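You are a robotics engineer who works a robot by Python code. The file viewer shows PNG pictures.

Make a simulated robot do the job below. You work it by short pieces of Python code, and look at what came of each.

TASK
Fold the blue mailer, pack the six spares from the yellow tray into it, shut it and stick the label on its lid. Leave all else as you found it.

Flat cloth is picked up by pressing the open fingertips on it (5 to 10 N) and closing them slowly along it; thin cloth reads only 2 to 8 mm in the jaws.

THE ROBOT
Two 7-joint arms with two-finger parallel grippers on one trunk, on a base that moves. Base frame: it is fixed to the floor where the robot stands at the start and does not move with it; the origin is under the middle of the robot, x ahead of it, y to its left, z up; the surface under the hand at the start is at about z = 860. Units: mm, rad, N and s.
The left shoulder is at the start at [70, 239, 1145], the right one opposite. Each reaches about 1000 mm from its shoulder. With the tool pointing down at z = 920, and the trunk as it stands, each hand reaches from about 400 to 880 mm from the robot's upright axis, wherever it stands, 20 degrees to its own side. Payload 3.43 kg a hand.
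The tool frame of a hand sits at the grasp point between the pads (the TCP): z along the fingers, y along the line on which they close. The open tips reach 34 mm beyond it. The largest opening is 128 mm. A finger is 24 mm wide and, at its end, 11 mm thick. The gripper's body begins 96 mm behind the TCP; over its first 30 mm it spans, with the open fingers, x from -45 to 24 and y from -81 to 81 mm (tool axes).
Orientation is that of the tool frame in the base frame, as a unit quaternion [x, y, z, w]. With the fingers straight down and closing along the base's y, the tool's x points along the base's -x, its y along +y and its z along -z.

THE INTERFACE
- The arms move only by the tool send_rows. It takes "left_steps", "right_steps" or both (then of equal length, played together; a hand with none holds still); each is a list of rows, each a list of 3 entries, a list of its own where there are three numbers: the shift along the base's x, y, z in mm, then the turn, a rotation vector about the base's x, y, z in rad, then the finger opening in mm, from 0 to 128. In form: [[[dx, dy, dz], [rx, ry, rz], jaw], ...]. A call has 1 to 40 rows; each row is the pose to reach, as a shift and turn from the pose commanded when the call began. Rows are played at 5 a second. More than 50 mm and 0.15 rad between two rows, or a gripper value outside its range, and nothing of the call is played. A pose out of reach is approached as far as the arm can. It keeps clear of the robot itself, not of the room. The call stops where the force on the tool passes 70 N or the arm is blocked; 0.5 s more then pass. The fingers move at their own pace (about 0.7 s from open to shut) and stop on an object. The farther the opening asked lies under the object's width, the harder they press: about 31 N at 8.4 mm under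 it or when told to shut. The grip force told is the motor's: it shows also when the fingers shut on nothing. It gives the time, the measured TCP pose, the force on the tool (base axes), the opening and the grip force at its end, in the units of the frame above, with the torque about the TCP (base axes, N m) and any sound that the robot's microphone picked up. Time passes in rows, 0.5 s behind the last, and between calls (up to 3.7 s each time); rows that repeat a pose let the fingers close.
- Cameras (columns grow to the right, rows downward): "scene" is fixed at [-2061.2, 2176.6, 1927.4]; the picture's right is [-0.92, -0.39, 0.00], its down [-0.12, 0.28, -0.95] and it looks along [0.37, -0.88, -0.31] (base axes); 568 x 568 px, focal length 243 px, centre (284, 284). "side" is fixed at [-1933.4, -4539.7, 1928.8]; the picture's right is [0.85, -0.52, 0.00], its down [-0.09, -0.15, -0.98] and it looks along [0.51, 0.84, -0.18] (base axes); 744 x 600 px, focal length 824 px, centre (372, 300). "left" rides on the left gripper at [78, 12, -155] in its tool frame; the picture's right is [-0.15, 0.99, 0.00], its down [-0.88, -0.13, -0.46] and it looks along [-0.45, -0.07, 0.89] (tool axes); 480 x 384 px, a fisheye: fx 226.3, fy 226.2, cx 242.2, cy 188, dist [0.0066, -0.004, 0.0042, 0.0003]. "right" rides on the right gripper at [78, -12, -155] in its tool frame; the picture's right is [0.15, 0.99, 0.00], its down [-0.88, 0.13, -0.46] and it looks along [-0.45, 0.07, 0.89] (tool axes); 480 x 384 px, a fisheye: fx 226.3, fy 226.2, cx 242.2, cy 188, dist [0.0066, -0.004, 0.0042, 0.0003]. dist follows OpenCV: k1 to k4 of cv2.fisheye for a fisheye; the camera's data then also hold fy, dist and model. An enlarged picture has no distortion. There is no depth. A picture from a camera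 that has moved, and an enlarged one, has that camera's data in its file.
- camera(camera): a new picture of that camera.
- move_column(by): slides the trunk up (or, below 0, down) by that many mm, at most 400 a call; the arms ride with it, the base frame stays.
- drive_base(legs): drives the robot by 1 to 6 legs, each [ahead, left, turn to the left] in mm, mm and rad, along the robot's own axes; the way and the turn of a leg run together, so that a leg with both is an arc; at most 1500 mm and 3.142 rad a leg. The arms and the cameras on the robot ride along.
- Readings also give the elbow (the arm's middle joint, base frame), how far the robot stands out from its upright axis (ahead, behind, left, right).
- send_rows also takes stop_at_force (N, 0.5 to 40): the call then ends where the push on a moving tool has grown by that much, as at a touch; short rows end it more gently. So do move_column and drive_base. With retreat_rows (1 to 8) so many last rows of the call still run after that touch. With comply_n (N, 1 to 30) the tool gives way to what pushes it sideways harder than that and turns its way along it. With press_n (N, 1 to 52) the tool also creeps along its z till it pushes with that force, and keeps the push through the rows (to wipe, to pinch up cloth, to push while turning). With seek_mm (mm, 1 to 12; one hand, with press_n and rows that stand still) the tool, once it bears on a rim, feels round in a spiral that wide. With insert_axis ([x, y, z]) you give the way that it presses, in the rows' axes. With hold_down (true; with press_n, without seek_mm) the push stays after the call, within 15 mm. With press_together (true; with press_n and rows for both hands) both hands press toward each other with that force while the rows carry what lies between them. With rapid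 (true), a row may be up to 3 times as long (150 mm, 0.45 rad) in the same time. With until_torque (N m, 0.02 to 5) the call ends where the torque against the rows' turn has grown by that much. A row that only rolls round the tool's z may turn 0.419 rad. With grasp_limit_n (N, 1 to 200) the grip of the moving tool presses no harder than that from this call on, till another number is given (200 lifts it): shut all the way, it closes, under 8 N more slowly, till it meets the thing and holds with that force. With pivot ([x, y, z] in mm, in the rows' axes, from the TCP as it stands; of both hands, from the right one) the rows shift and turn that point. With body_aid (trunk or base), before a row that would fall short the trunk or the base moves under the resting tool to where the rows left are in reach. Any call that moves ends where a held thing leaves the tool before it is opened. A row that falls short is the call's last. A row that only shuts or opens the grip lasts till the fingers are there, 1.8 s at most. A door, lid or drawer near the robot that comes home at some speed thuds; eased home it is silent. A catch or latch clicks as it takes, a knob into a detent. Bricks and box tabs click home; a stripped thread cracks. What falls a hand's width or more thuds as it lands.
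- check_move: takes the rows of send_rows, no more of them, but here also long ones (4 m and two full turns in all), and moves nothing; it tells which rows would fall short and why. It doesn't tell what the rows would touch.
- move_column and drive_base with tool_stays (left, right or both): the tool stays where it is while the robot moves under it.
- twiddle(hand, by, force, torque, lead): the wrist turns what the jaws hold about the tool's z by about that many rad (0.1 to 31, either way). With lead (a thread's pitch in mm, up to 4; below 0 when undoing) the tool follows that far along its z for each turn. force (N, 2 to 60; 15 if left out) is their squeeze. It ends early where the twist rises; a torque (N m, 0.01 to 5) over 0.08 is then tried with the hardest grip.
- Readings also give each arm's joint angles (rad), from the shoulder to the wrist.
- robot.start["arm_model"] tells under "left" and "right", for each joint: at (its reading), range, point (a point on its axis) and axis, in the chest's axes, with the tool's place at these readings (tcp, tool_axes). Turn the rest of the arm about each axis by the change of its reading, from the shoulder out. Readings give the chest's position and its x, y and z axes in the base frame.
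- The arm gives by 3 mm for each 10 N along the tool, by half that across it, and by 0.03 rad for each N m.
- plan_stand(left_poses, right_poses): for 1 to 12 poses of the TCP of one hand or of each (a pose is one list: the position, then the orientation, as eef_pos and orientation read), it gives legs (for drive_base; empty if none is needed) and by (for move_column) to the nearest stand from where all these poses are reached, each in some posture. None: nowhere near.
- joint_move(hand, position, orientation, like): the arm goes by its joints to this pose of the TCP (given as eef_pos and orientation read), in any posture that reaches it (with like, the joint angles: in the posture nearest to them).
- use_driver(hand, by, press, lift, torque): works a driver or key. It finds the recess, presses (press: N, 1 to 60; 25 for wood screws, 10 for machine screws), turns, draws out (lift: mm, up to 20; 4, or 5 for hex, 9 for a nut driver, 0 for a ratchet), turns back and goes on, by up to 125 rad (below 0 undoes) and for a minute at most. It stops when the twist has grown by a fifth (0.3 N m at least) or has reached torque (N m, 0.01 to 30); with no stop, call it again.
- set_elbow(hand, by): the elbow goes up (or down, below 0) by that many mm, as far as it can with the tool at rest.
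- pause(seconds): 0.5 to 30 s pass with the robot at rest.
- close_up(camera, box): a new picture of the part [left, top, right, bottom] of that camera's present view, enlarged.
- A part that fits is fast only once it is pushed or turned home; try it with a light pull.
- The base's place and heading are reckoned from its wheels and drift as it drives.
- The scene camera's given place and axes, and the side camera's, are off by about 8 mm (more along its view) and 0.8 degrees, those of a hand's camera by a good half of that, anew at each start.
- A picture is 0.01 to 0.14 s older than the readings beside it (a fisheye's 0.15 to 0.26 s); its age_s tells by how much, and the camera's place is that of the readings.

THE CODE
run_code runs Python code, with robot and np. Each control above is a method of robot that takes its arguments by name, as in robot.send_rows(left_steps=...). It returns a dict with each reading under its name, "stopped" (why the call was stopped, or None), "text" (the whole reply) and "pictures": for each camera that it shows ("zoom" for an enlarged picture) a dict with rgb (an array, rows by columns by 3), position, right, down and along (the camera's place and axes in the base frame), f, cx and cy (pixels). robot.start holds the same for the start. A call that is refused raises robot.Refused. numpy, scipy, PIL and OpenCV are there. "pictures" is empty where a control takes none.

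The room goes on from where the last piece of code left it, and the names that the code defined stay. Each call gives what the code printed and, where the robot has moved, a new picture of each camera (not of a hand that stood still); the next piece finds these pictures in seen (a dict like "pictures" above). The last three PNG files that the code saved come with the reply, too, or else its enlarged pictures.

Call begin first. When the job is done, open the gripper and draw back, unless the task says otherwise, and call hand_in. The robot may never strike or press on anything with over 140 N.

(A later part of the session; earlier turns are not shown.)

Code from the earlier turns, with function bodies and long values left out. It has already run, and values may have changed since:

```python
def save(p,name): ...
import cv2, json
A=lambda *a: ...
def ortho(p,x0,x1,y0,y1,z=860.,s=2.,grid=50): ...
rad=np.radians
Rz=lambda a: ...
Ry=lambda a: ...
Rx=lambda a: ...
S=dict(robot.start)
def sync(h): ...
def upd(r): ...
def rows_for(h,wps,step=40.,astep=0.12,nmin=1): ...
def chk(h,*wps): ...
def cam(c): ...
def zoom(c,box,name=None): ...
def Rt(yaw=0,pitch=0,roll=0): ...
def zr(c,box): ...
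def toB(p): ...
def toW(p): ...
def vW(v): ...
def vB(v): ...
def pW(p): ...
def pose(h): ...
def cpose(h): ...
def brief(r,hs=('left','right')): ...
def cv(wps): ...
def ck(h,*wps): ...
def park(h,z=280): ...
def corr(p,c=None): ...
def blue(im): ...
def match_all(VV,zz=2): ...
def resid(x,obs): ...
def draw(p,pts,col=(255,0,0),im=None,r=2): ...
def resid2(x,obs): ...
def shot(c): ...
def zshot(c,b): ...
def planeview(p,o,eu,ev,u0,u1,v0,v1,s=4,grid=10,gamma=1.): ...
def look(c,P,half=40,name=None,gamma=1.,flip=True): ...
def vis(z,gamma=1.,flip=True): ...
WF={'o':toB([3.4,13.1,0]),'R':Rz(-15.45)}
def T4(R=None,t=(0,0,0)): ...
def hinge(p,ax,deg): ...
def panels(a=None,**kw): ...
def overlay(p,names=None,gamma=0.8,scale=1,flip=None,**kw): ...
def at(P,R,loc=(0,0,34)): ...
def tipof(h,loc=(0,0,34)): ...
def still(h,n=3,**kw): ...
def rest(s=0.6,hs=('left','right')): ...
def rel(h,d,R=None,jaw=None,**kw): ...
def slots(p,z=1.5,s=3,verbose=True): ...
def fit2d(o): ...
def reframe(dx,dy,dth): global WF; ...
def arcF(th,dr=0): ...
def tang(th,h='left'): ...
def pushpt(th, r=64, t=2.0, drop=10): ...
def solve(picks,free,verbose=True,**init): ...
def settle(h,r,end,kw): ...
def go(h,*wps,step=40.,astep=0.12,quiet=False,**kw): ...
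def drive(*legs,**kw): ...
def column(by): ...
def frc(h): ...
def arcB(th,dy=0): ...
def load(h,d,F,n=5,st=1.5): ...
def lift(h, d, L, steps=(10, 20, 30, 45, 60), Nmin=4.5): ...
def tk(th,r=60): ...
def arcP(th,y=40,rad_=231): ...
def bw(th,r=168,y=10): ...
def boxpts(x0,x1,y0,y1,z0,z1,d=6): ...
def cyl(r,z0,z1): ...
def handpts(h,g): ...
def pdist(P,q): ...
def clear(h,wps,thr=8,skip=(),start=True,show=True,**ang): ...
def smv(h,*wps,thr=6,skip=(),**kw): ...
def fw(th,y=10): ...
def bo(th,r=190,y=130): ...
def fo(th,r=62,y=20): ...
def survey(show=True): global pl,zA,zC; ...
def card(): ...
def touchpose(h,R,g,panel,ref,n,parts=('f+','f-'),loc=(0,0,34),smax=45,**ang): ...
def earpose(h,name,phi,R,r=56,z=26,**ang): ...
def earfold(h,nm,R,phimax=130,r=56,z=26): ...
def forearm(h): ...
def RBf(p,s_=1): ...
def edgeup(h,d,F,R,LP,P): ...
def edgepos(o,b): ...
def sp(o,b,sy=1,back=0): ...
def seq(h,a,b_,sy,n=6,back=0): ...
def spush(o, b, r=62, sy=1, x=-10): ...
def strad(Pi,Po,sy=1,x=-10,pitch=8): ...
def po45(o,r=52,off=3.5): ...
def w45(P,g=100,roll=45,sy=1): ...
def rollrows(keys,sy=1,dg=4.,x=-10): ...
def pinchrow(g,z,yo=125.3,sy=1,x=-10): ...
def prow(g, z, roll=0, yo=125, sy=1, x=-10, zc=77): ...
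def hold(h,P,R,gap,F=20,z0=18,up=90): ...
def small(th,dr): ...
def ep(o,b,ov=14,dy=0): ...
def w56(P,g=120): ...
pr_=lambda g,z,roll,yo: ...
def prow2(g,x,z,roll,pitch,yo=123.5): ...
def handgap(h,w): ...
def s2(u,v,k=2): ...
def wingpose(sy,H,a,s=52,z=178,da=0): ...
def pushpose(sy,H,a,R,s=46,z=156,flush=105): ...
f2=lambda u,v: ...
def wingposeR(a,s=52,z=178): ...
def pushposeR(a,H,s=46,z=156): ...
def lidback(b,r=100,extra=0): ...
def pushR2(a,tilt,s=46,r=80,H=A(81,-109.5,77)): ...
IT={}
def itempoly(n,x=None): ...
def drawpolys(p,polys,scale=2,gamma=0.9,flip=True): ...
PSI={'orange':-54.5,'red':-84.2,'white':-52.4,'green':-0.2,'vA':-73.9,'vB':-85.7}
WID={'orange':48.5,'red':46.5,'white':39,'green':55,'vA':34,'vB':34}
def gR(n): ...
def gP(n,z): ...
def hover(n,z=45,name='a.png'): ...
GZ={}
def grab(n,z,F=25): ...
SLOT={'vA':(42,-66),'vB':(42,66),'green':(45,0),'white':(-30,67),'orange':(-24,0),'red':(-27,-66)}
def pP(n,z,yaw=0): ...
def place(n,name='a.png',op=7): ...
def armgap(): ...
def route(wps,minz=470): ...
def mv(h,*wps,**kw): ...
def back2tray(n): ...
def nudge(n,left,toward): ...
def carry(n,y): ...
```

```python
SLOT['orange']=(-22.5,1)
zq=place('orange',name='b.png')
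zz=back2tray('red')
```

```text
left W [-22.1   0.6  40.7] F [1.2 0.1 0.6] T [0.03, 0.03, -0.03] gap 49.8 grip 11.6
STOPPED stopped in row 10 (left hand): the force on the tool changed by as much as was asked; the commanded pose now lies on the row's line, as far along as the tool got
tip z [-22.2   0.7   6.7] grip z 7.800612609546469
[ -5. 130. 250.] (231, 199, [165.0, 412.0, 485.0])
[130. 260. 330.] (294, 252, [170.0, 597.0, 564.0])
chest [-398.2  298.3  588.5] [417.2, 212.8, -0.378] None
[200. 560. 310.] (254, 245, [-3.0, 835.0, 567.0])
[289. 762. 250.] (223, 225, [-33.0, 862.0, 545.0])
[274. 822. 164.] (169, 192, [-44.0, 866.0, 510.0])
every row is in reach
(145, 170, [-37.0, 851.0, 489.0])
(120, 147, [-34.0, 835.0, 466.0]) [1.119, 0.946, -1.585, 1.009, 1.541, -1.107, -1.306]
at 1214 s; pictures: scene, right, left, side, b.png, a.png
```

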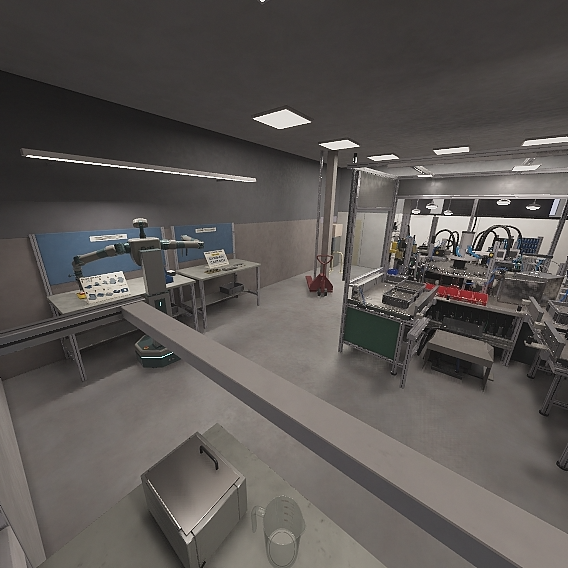

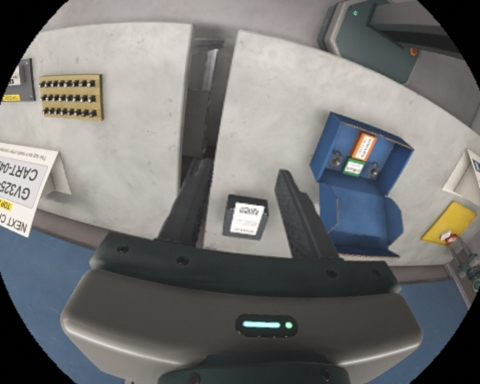

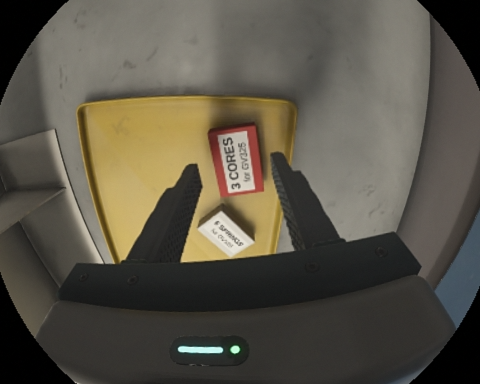

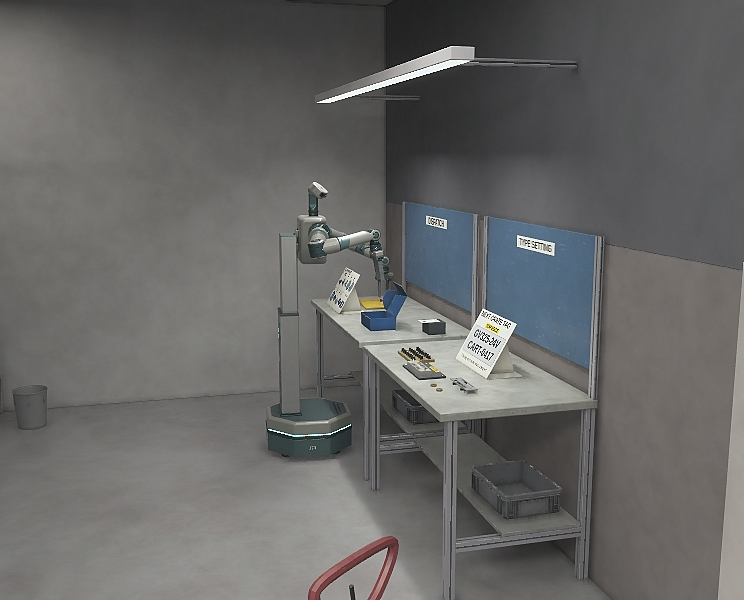

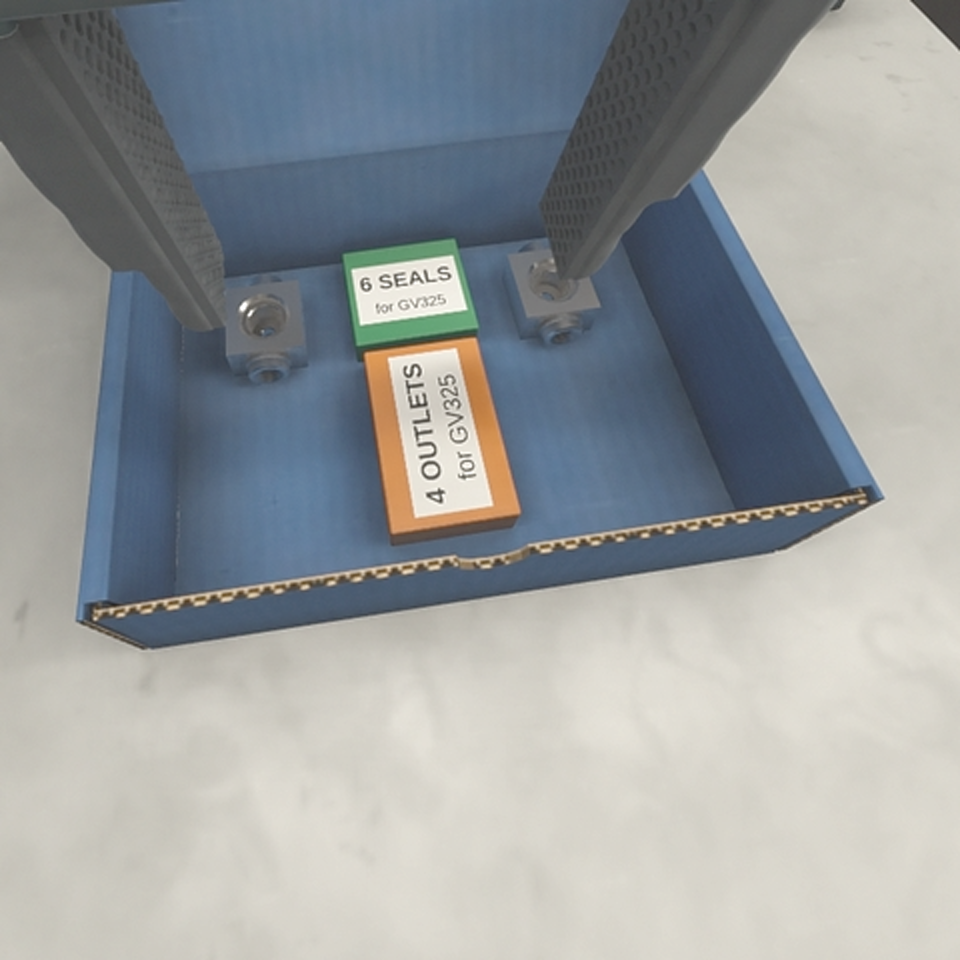

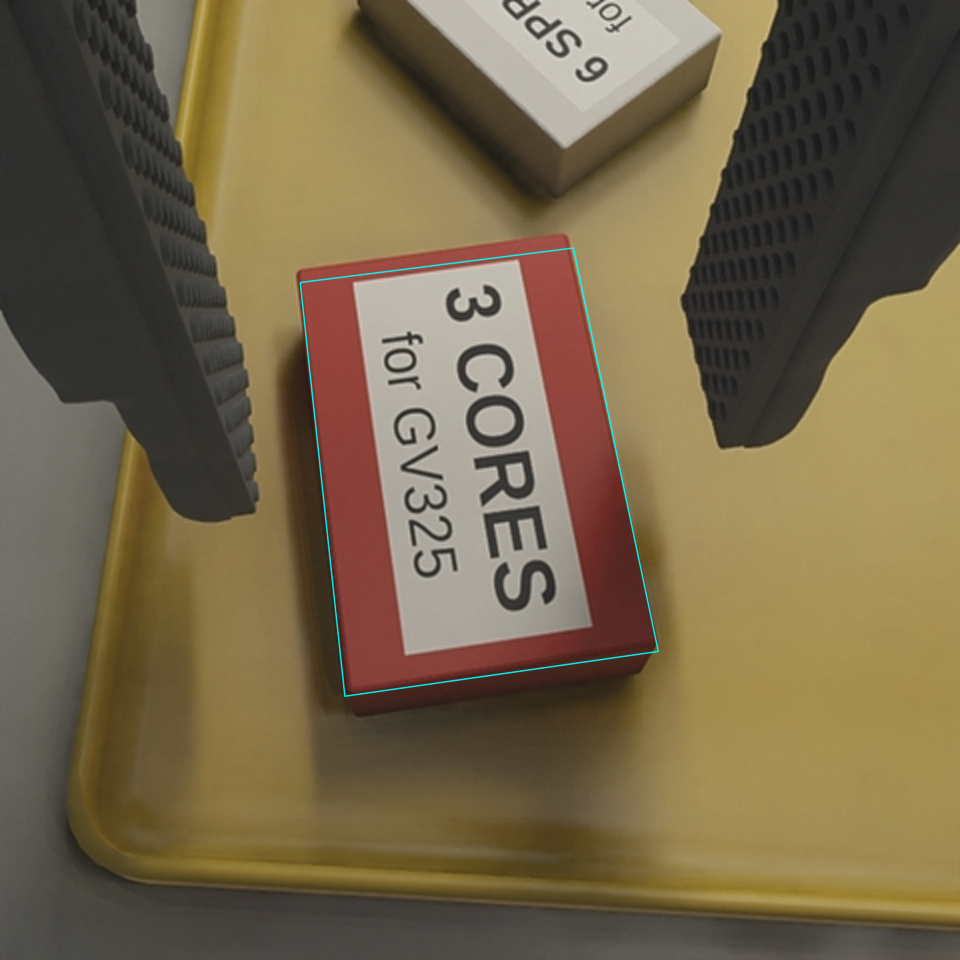

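```python
nudge('red',0.3,-1.2)
mv('left',(None,None,57,4),quiet=True)
grab('red',7.5,F=14)
zq=carry('red',-66)
```

```text
left W [275.6 821.8  40.6] F [ 0.3 -0.5 -0.3] T [0.01, 0.01, -0.03] gap 57.4 grip 0.1
forearm 99
left W [275.9 822.2  40.9] F [0.8 0.2 2.4] T [-0.01, 0.02, 0.01] gap 45.9 grip 12.7
tip z 6.899999999999984
left W [275.5 820.9 171.9] F [-0.4  0.2 -1.1] T [0.01, 0.04, -0.01] gap 45.9 grip 11.9
[289. 761. 250.] (224, 226, [-31.0, 859.0, 546.0])
[200. 560. 310.] (253, 243, [-2.0, 834.0, 565.0])
[130. 420. 320.] (253, 240, [59.0, 754.0, 559.0])
chest [-397.8  299.   584.3] [417.6, 210.6, -0.677] None
[ -5. 190. 270.] (230, 207, [176.0, 479.0, 497.0])
[-15. -33. 175.] (234, 198, [101.0, 281.0, 446.0])
[-16.7 -34.5 177. ] 45.9 [ 0.2 -0.6 -1.7]
at 1234 s; pictures: scene, right, left, side, a.png
```

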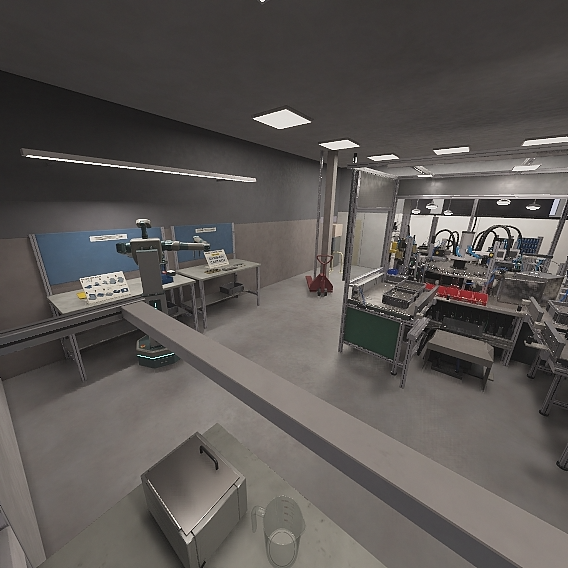

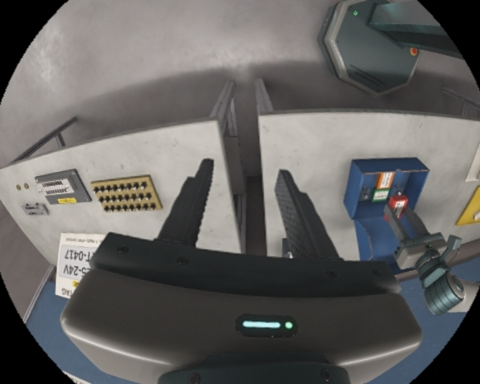

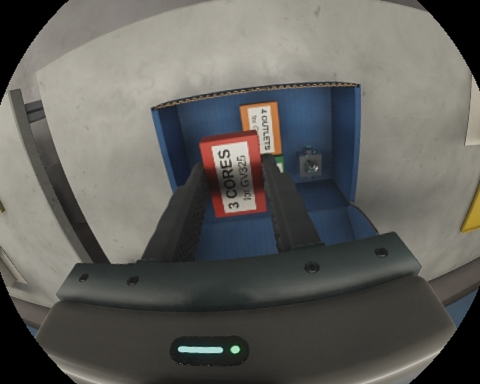

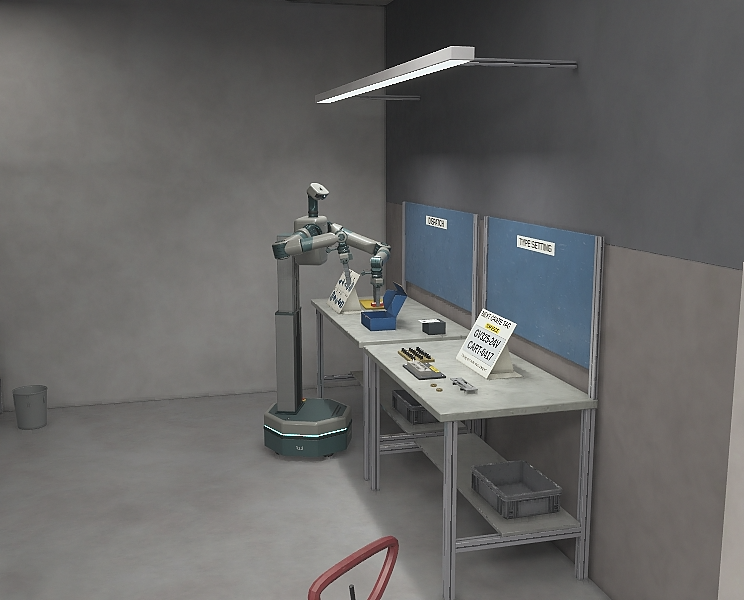

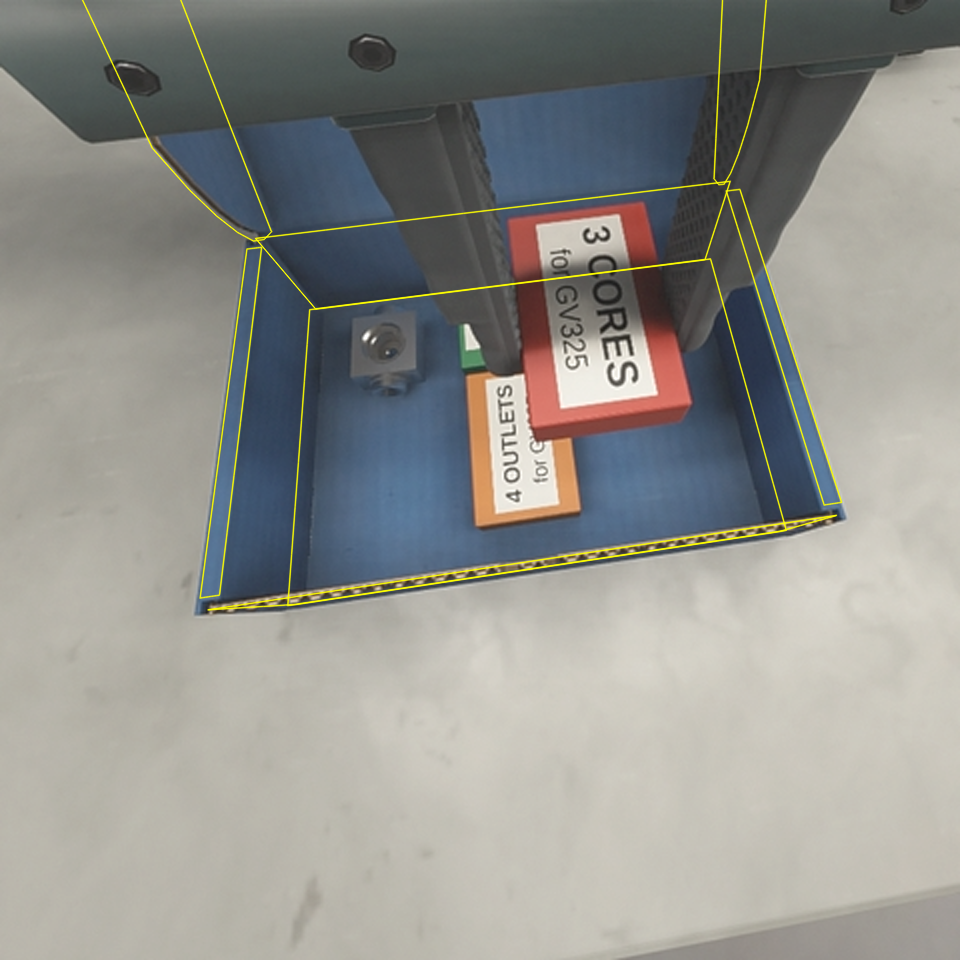

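```python
SLOT['red']=(-23.5,-65)
ck('left',pP('red',100),pP('red',3))
zq=place('red',name='b.png',op=6)
zz=back2tray('white')
```

```text
every row is in reach
left W [-22.6 -65.7  41.1] F [ 0.4 -0.6 -0.8] T [-0.01, -0.01, 0.02] gap 45.9 grip 12.1
STOPPED stopped in row 10 (left hand): the force on the tool changed by as much as was asked; the commanded pose now lies on the row's line, as far along as the tool got
tip z [-22.6 -65.7   7.1] grip z 6.899999999999984
[ -5. 130. 250.] (238, 204, [167.0, 411.0, 492.0])
[130. 260. 330.] (294, 251, [171.0, 601.0, 565.0])
chest [-398.4  298.1  582.5] [419.1, 211.8, -0.393] None
[200. 560. 310.] (251, 242, [-4.0, 836.0, 564.0])
[273. 670. 250.] (223, 220, [-13.0, 844.0, 542.0])
[258. 730. 164.] (168, 187, [-39.0, 858.0, 506.0])
every row is in reach
(144, 171, [-31.0, 848.0, 491.0])
(120, 150, [-28.0, 834.0, 470.0]) [1.147, 0.963, -1.632, 1.295, 1.431, -1.11, -0.443]
at 1260 s; pictures: scene, right, left, side, b.png, a.png
```

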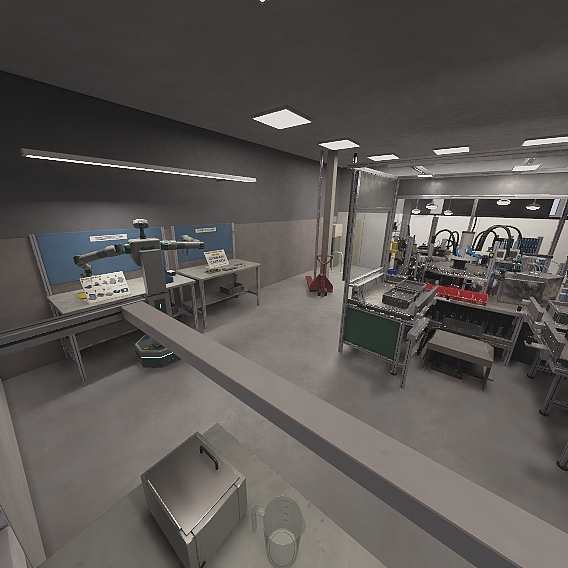

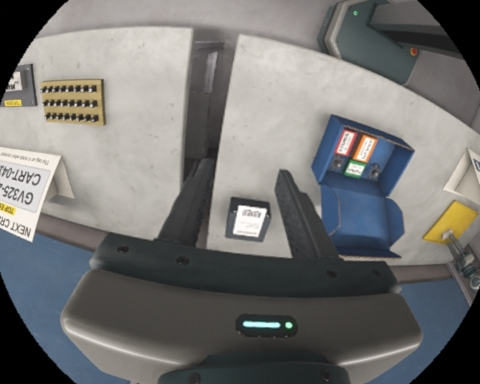

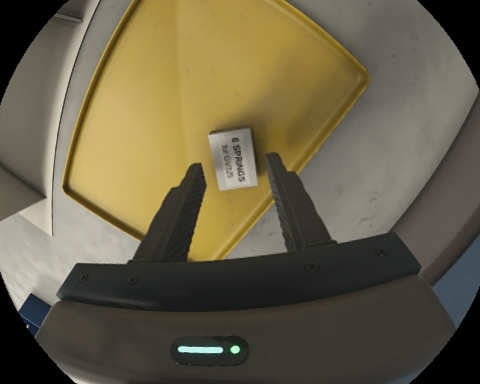

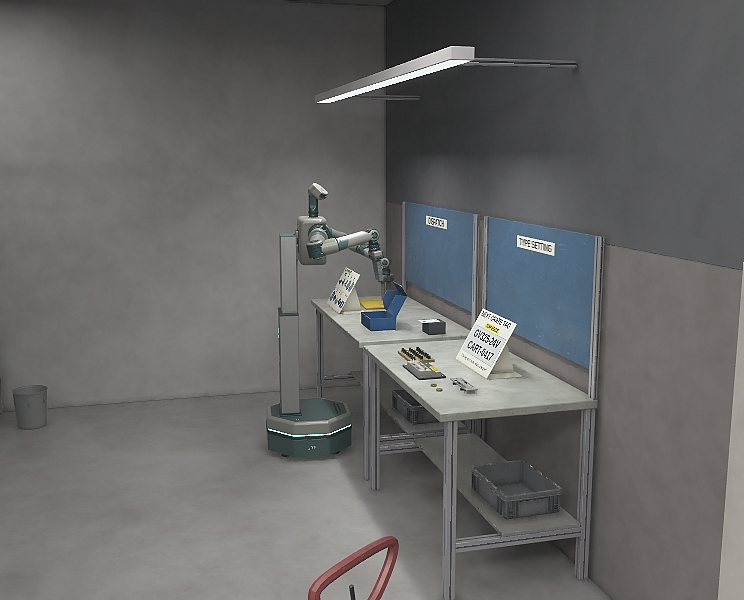

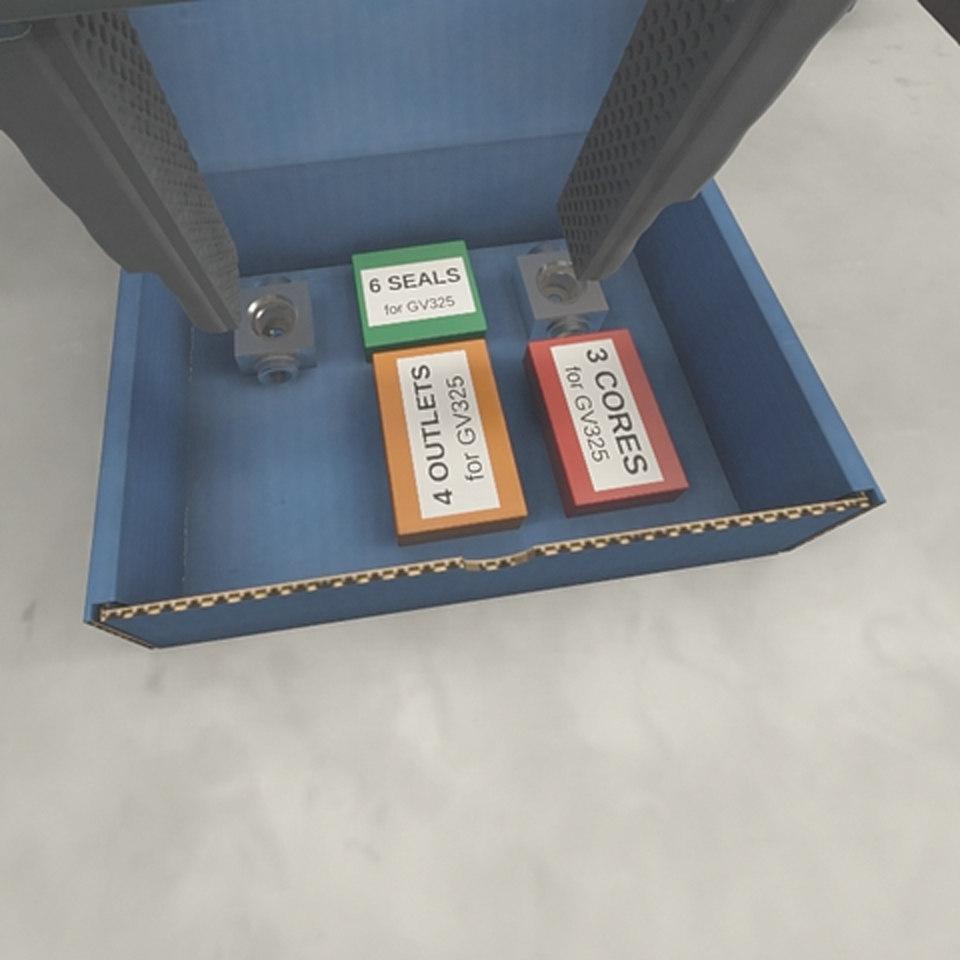

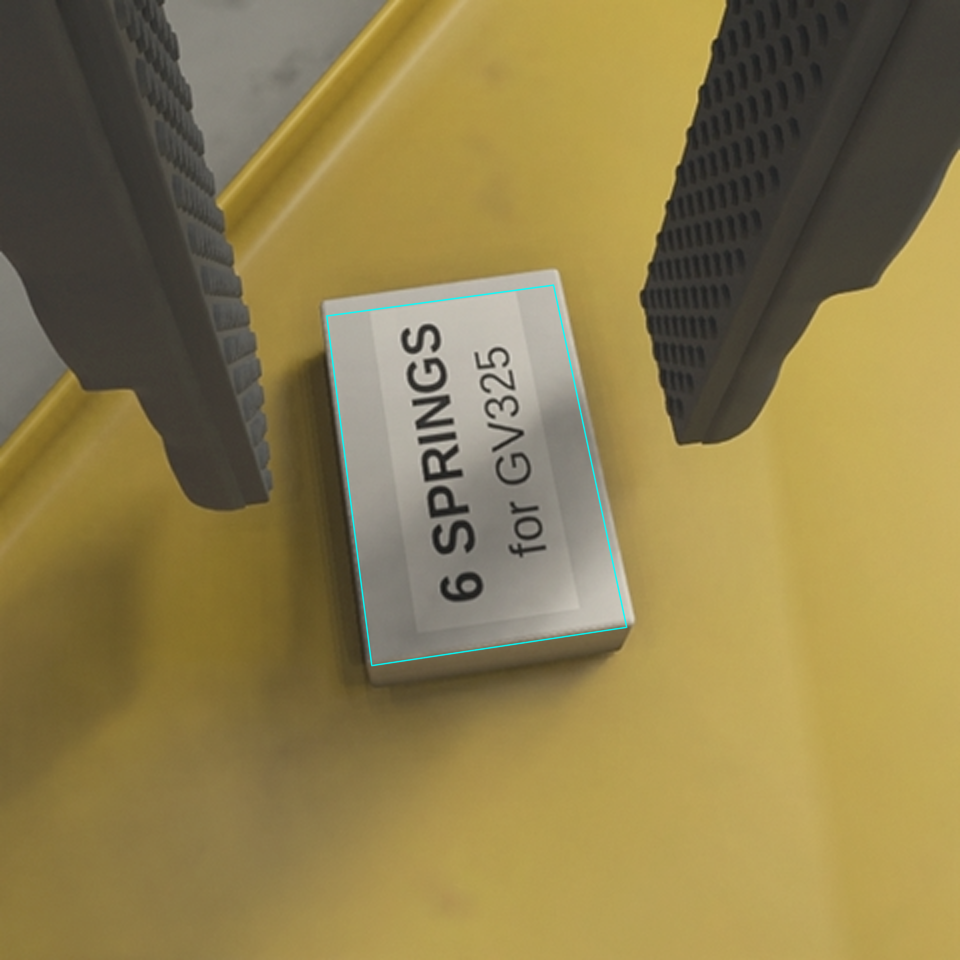

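```python
mv('left',(None,None,50,4),quiet=True)
grab('white',7,F=14)
zq=carry('white',66)
```

```text
left W [256.3 729.4  41.2] F [-0.3 -0.2  0.4] T [-0.0, -0.02, -0.01] gap 50.1 grip 0.0
forearm 101
left W [256.7 729.1  41.7] F [-0.1  0.1  0. ] T [0.01, -0.02, 0.03] gap 39.4 grip 12.5
tip z 7.70006805131073
left W [255.4 729.1 171.7] F [-0.2  0.  -0.4] T [0.0, -0.01, 0.02] gap 39.4 grip 12.0
[273. 670. 250.] (224, 222, [-16.0, 846.0, 544.0])
[200. 560. 310.] (243, 233, [-1.0, 836.0, 555.0])
[130. 420. 320.] (243, 230, [58.0, 754.0, 548.0])
chest [-397.1  300.   577. ] [419.3, 211.0, -0.688] None
[ -5. 190. 270.] (231, 204, [179.0, 475.0, 496.0])
[-15.  33. 175.] (212, 177, [132.0, 335.0, 442.0])
[-19.   32.  177.2] 39.4 [ 0.5 -0.2  0.6]
at 1278 s; pictures: scene, right, left, side, a.png
```

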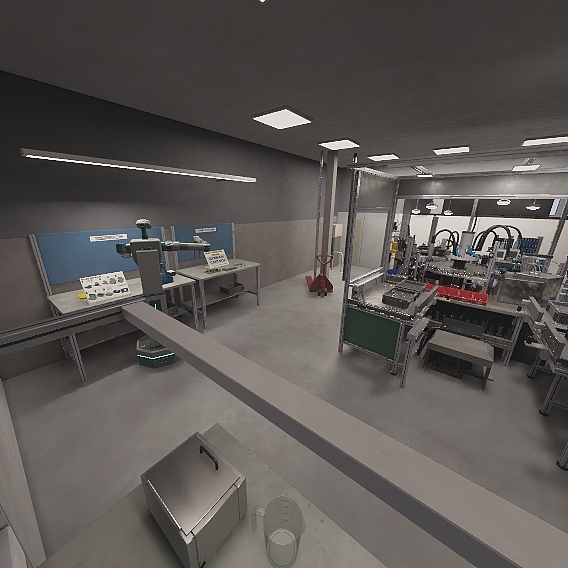

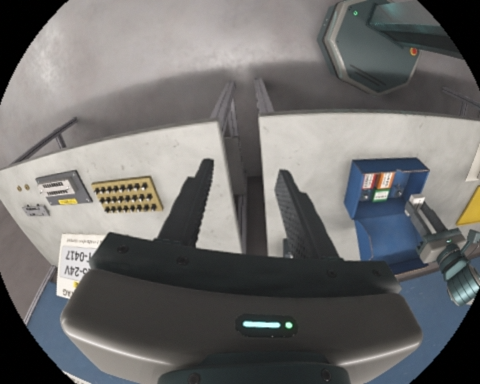

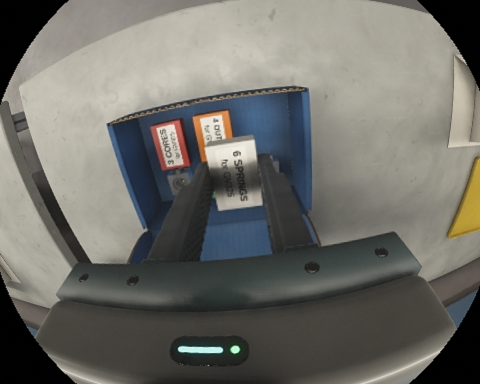

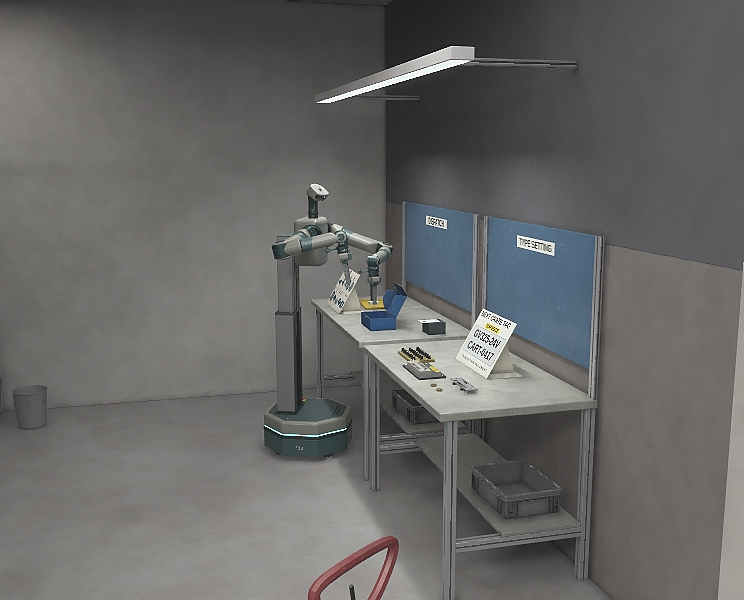

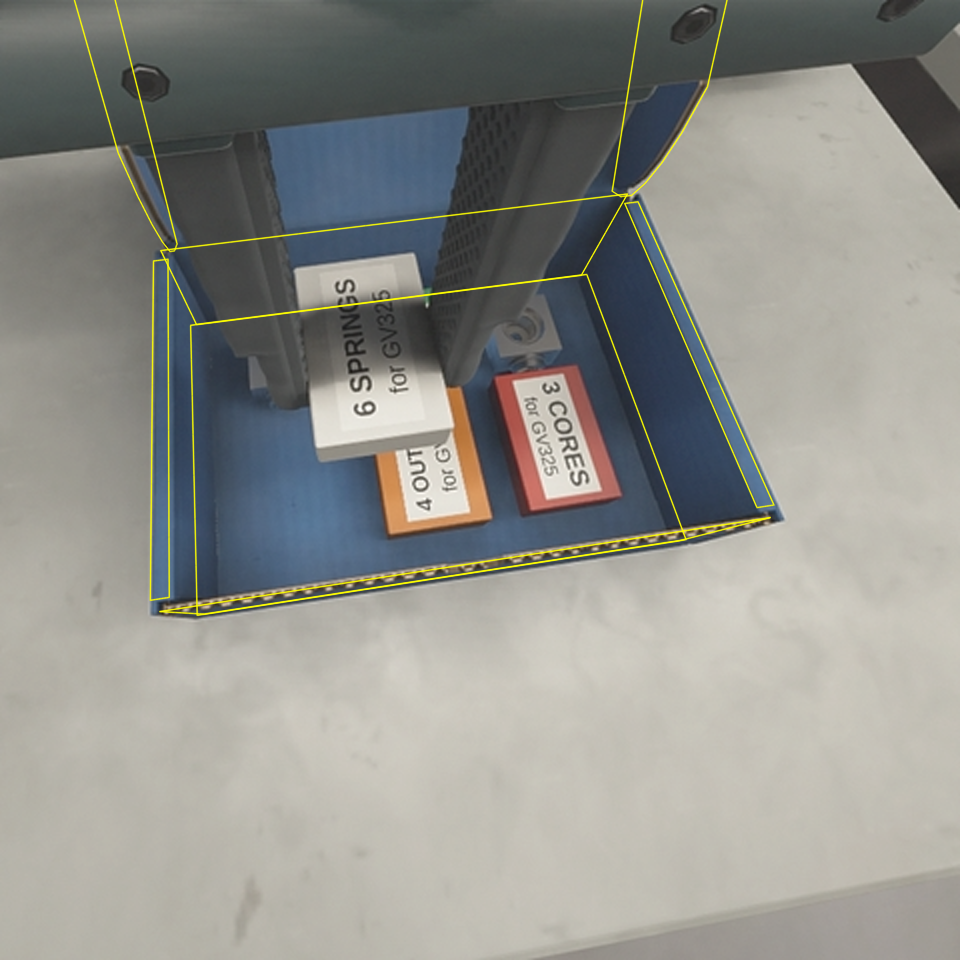

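```python
SLOT['white']=(-20,66)
zq=place('white',name='b.png',op=6)
zt=look('left',A(190,700,0),half=60); save(cv2.resize(vis(zt,0.9,True),None,fx=1.5,fy=1.5),'a.png')
```

```text
left W [-19.7  65.6  41.5] F [ 0.  -0.1 -1.2] T [0.02, -0.04, -0.01] gap 39.4 grip 12.1
STOPPED stopped in row 10 (left hand): the force on the tool changed by as much as was asked; the commanded pose now lies on the row's line, as far along as the tool got
tip z [-19.7  65.4   7.5] grip z 7.70006805131073
at 1291 s; pictures: scene, left, side, b.png, a.png
```

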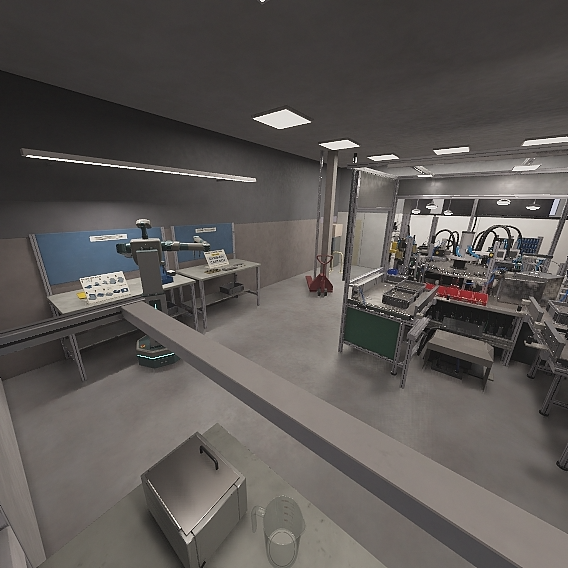

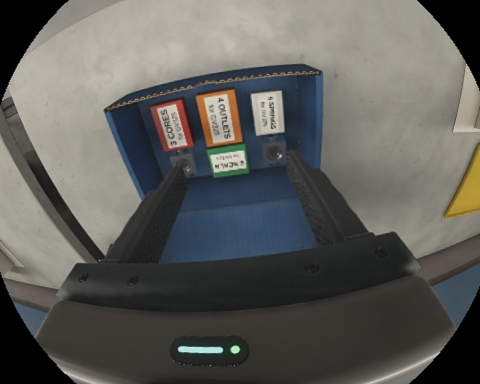

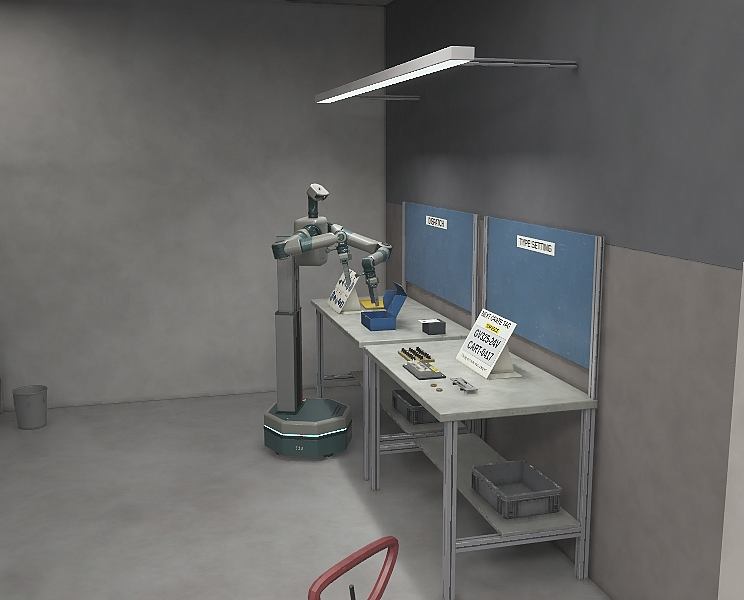

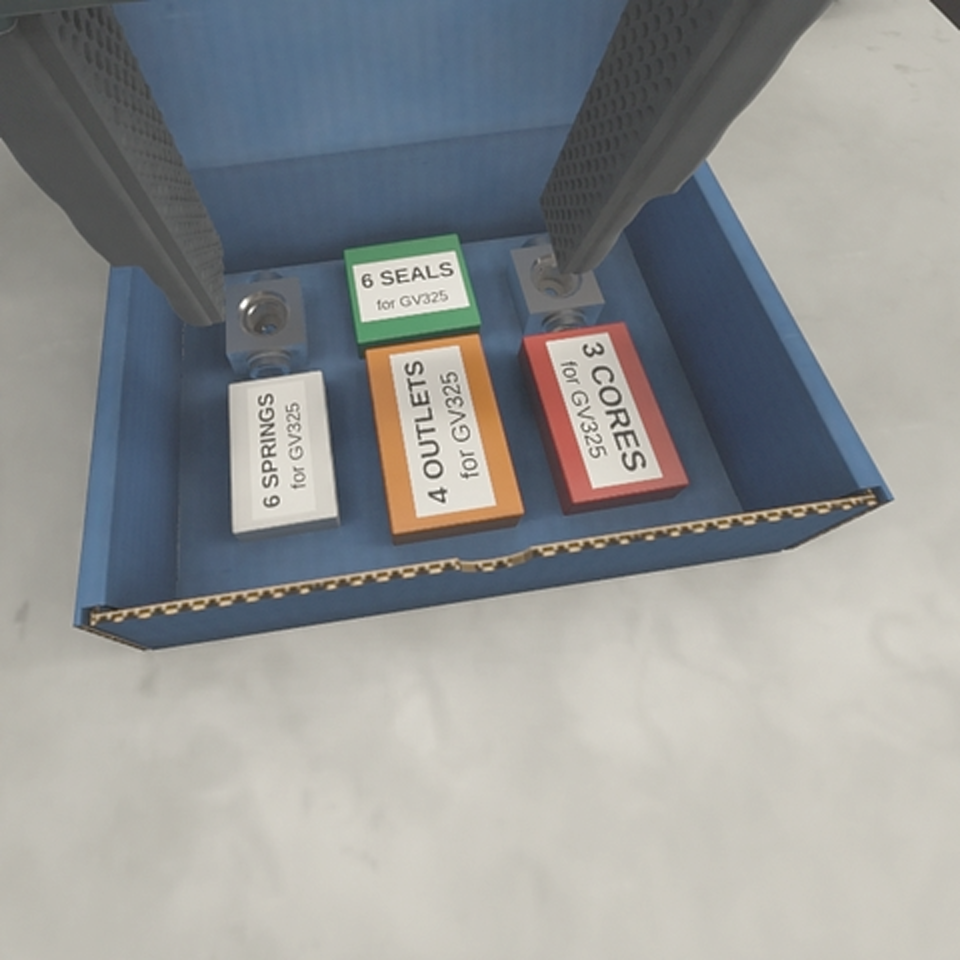

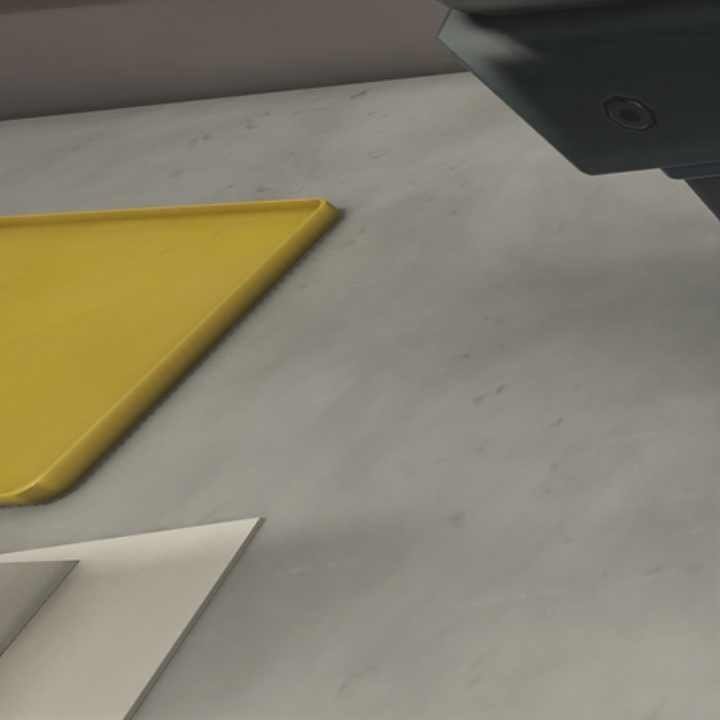

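```python
smv('left',(A(-40,70,340),Rt(-10,5,0),90),step=35)
hd=S['robot x, y, heading'][2]-WF['R'].as_rotvec()[2]; print(np.degrees(hd))
drive([0,0,-hd])
c=toW(S['chest position'])
drive([-545-c[0],0-c[1],0])
column(-70)
print(pose('left')[0],pose('right')[0],S['left_joint angles'],S['right_joint angles'])
smv('left',(A(-90,60,220),Rt(0,20,0),100),step=35)
smv('right',(A(-20,-330,300),Rt(-30,5,0),100),step=35)
zq=look('left',A(20,0,80),half=125); save(overlay(zq,names=['F','B','SL','SR','WR','WL','lid','tuck'],scale=2),'a.png')
zr=look('right',A(60,0,120),half=100); save(overlay(zr,names=['F','B','SL','SR','WR','WL','lid','tuck'],scale=2),'b.png')
```

```text
-22.953282204721564
chest [-396.1  297.6  577.3] [417.1, 209.4, -0.276] None
chest [-537.4   -5.5  576. ] [194.5, -42.4, -0.273] None
chest [-537.8   -5.7  509.3] None
[-120.1  -66.6  271. ] [-152.7 -598.5  313.5] [1.484, 0.093, -1.492, 2.075, 1.454, -1.73, 2.192] [1.981, 1.806, -1.773, 2.075, -1.587, 1.616, -3.0]
at 1303 s; pictures: scene, right, left, side, a.png, b.png
```

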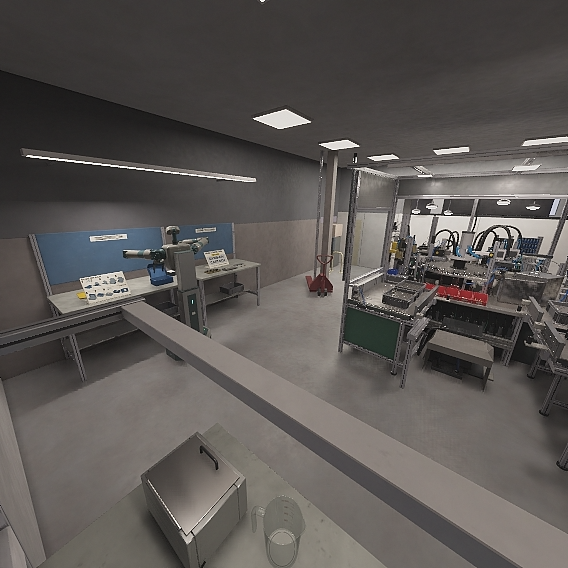

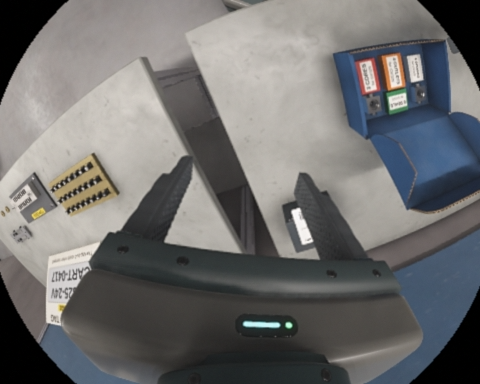

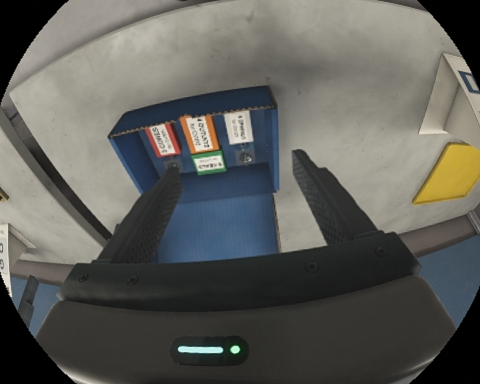

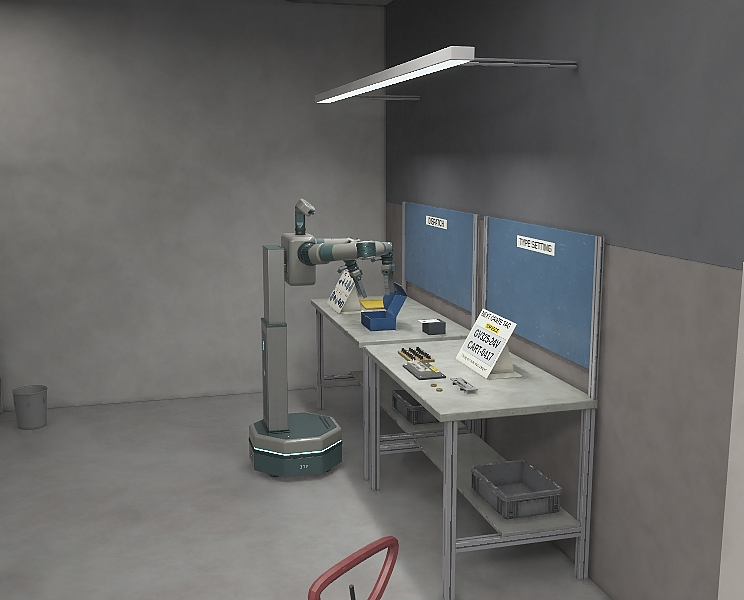

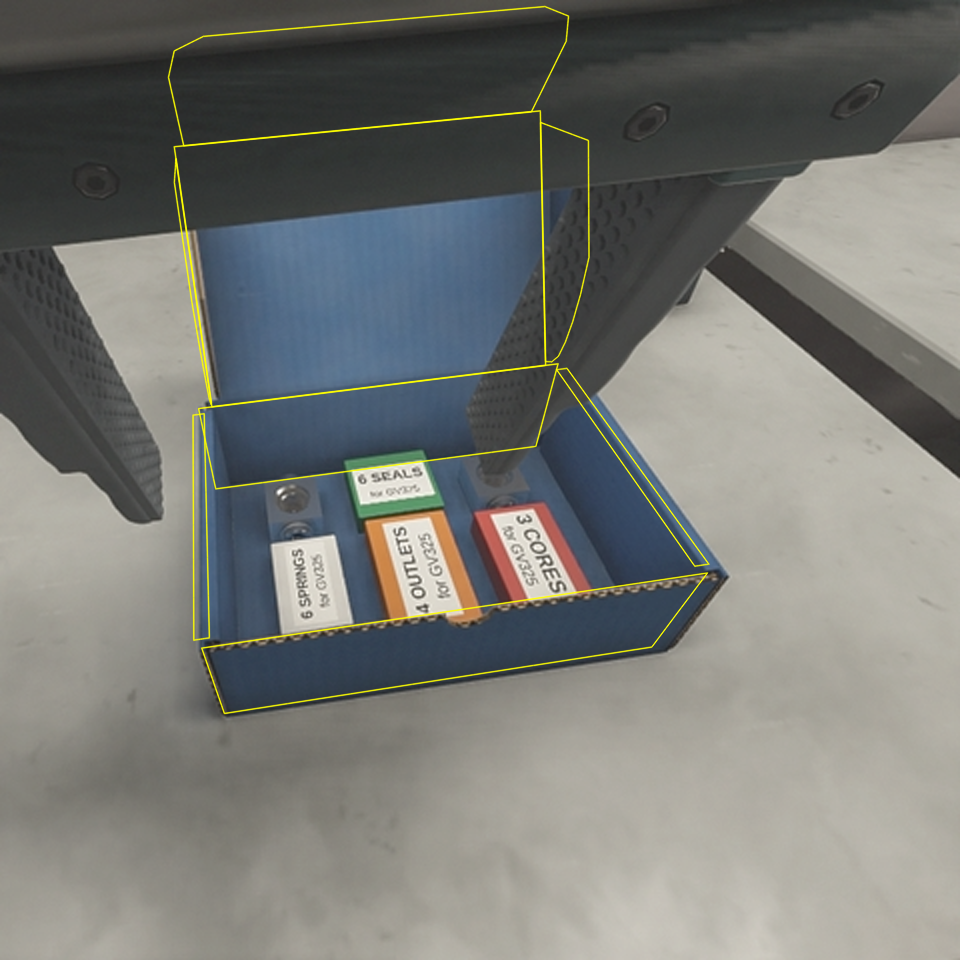

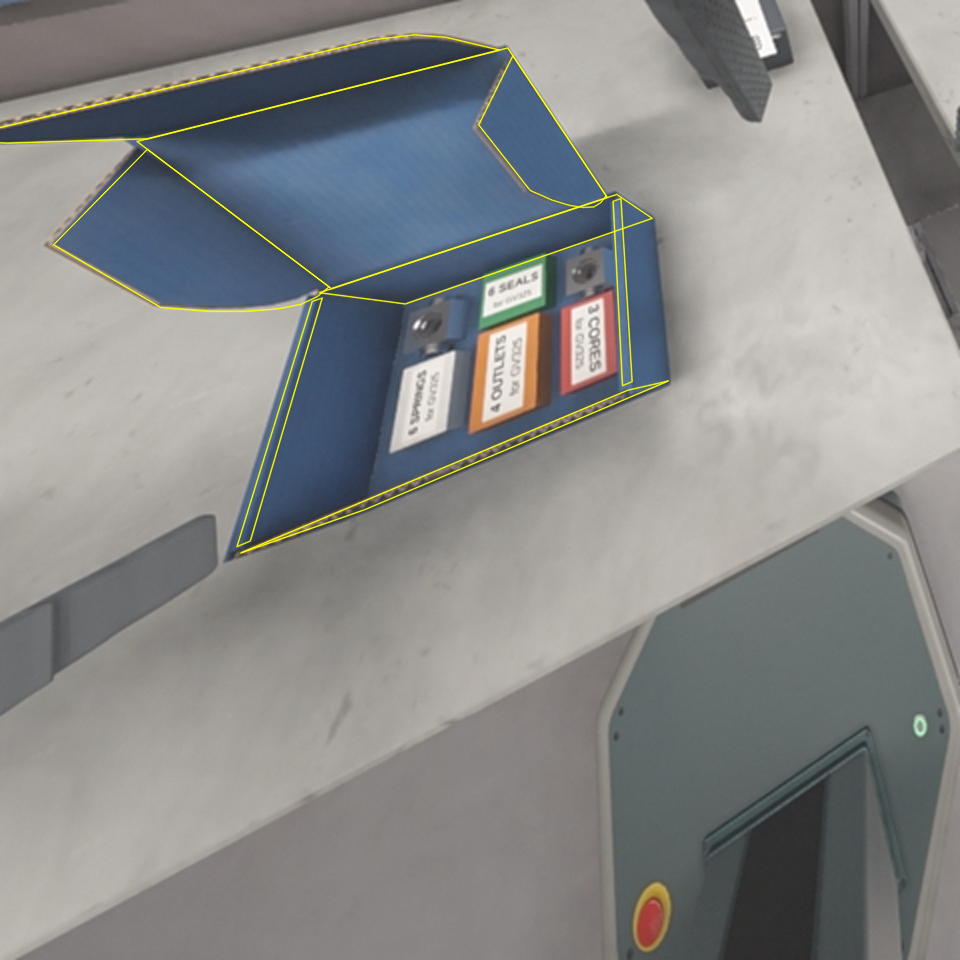

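```python
Rg=Rt(0,50,0); UP=(-12,0,34)
pl=at(A(-85,-2,58),Rg,loc=UP)
ck('left',(pl+A(-25,0,60),Rg),(pl,Rg),(at(A(-100,-2,180),Rg,loc=UP),Rg),(at(A(-66,-2,100),Rg,loc=UP),Rg))
Rd=Rt(0,0,0)
ck('right',(A(190,-200,340),Rt(-10,0,0)),(A(180,0,330),Rd),(at(A(180,0,196),Rd),Rd),(at(A(-20,0,130),Rd),Rd),(at(A(-50,0,76),Rd),Rd))
```

```text
every row is in reach
every row is in reach
at 1303 s; pictures: scene, side
```

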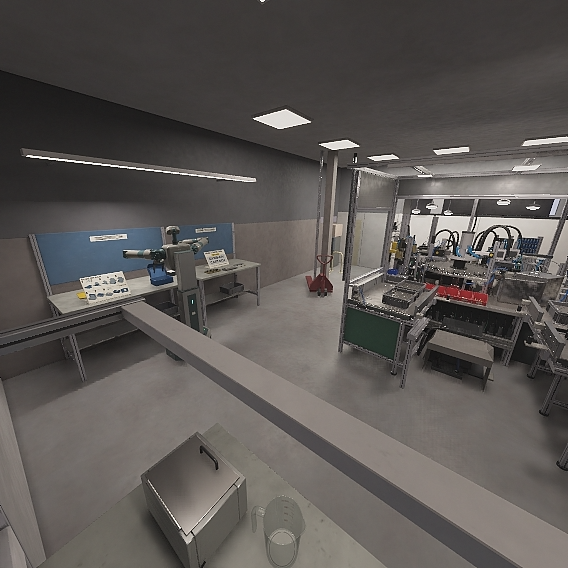

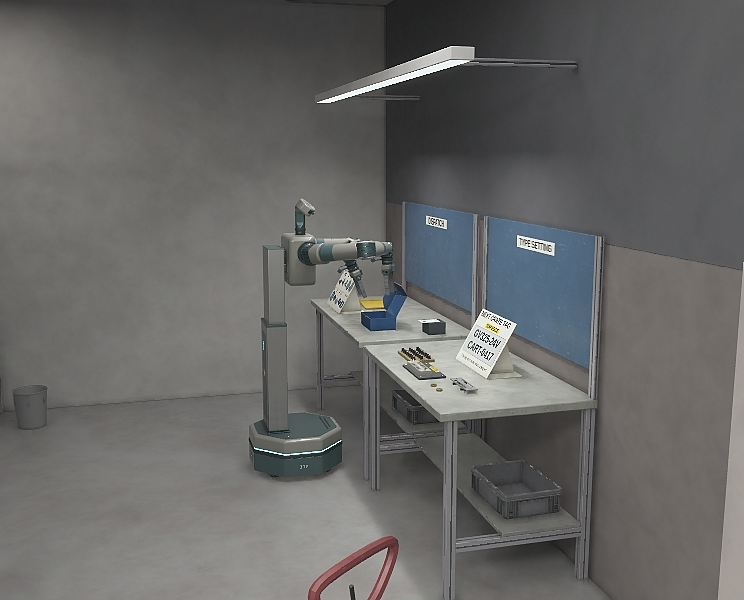

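```python
smv('left',(pl+A(-25,0,60),Rg,70),step=30)
smv('left',(pl+A(-8,0,0),Rg),step=12,thr=4,stop_at_force=3)
smv('right',(A(190,-200,340),Rt(-10,0,0),90),(A(180,0,330),Rd),step=35)
smv('right',(at(A(180,0,196),Rd),Rd),step=15,stop_at_force=3)
print(toW(S['right_elbow']),toW(S['left_elbow']),forearm('left'))
zq=look('left',A(-78,0,60),half=110); save(overlay(zq,names=['F','SL','SR','WR','WL'],scale=2),'a.png')
```

```text
[ -40.3 -256.6  515.5] [-67.6 182.5 371.5] 266
at 1316 s; pictures: scene, right, left, side, a.png
```

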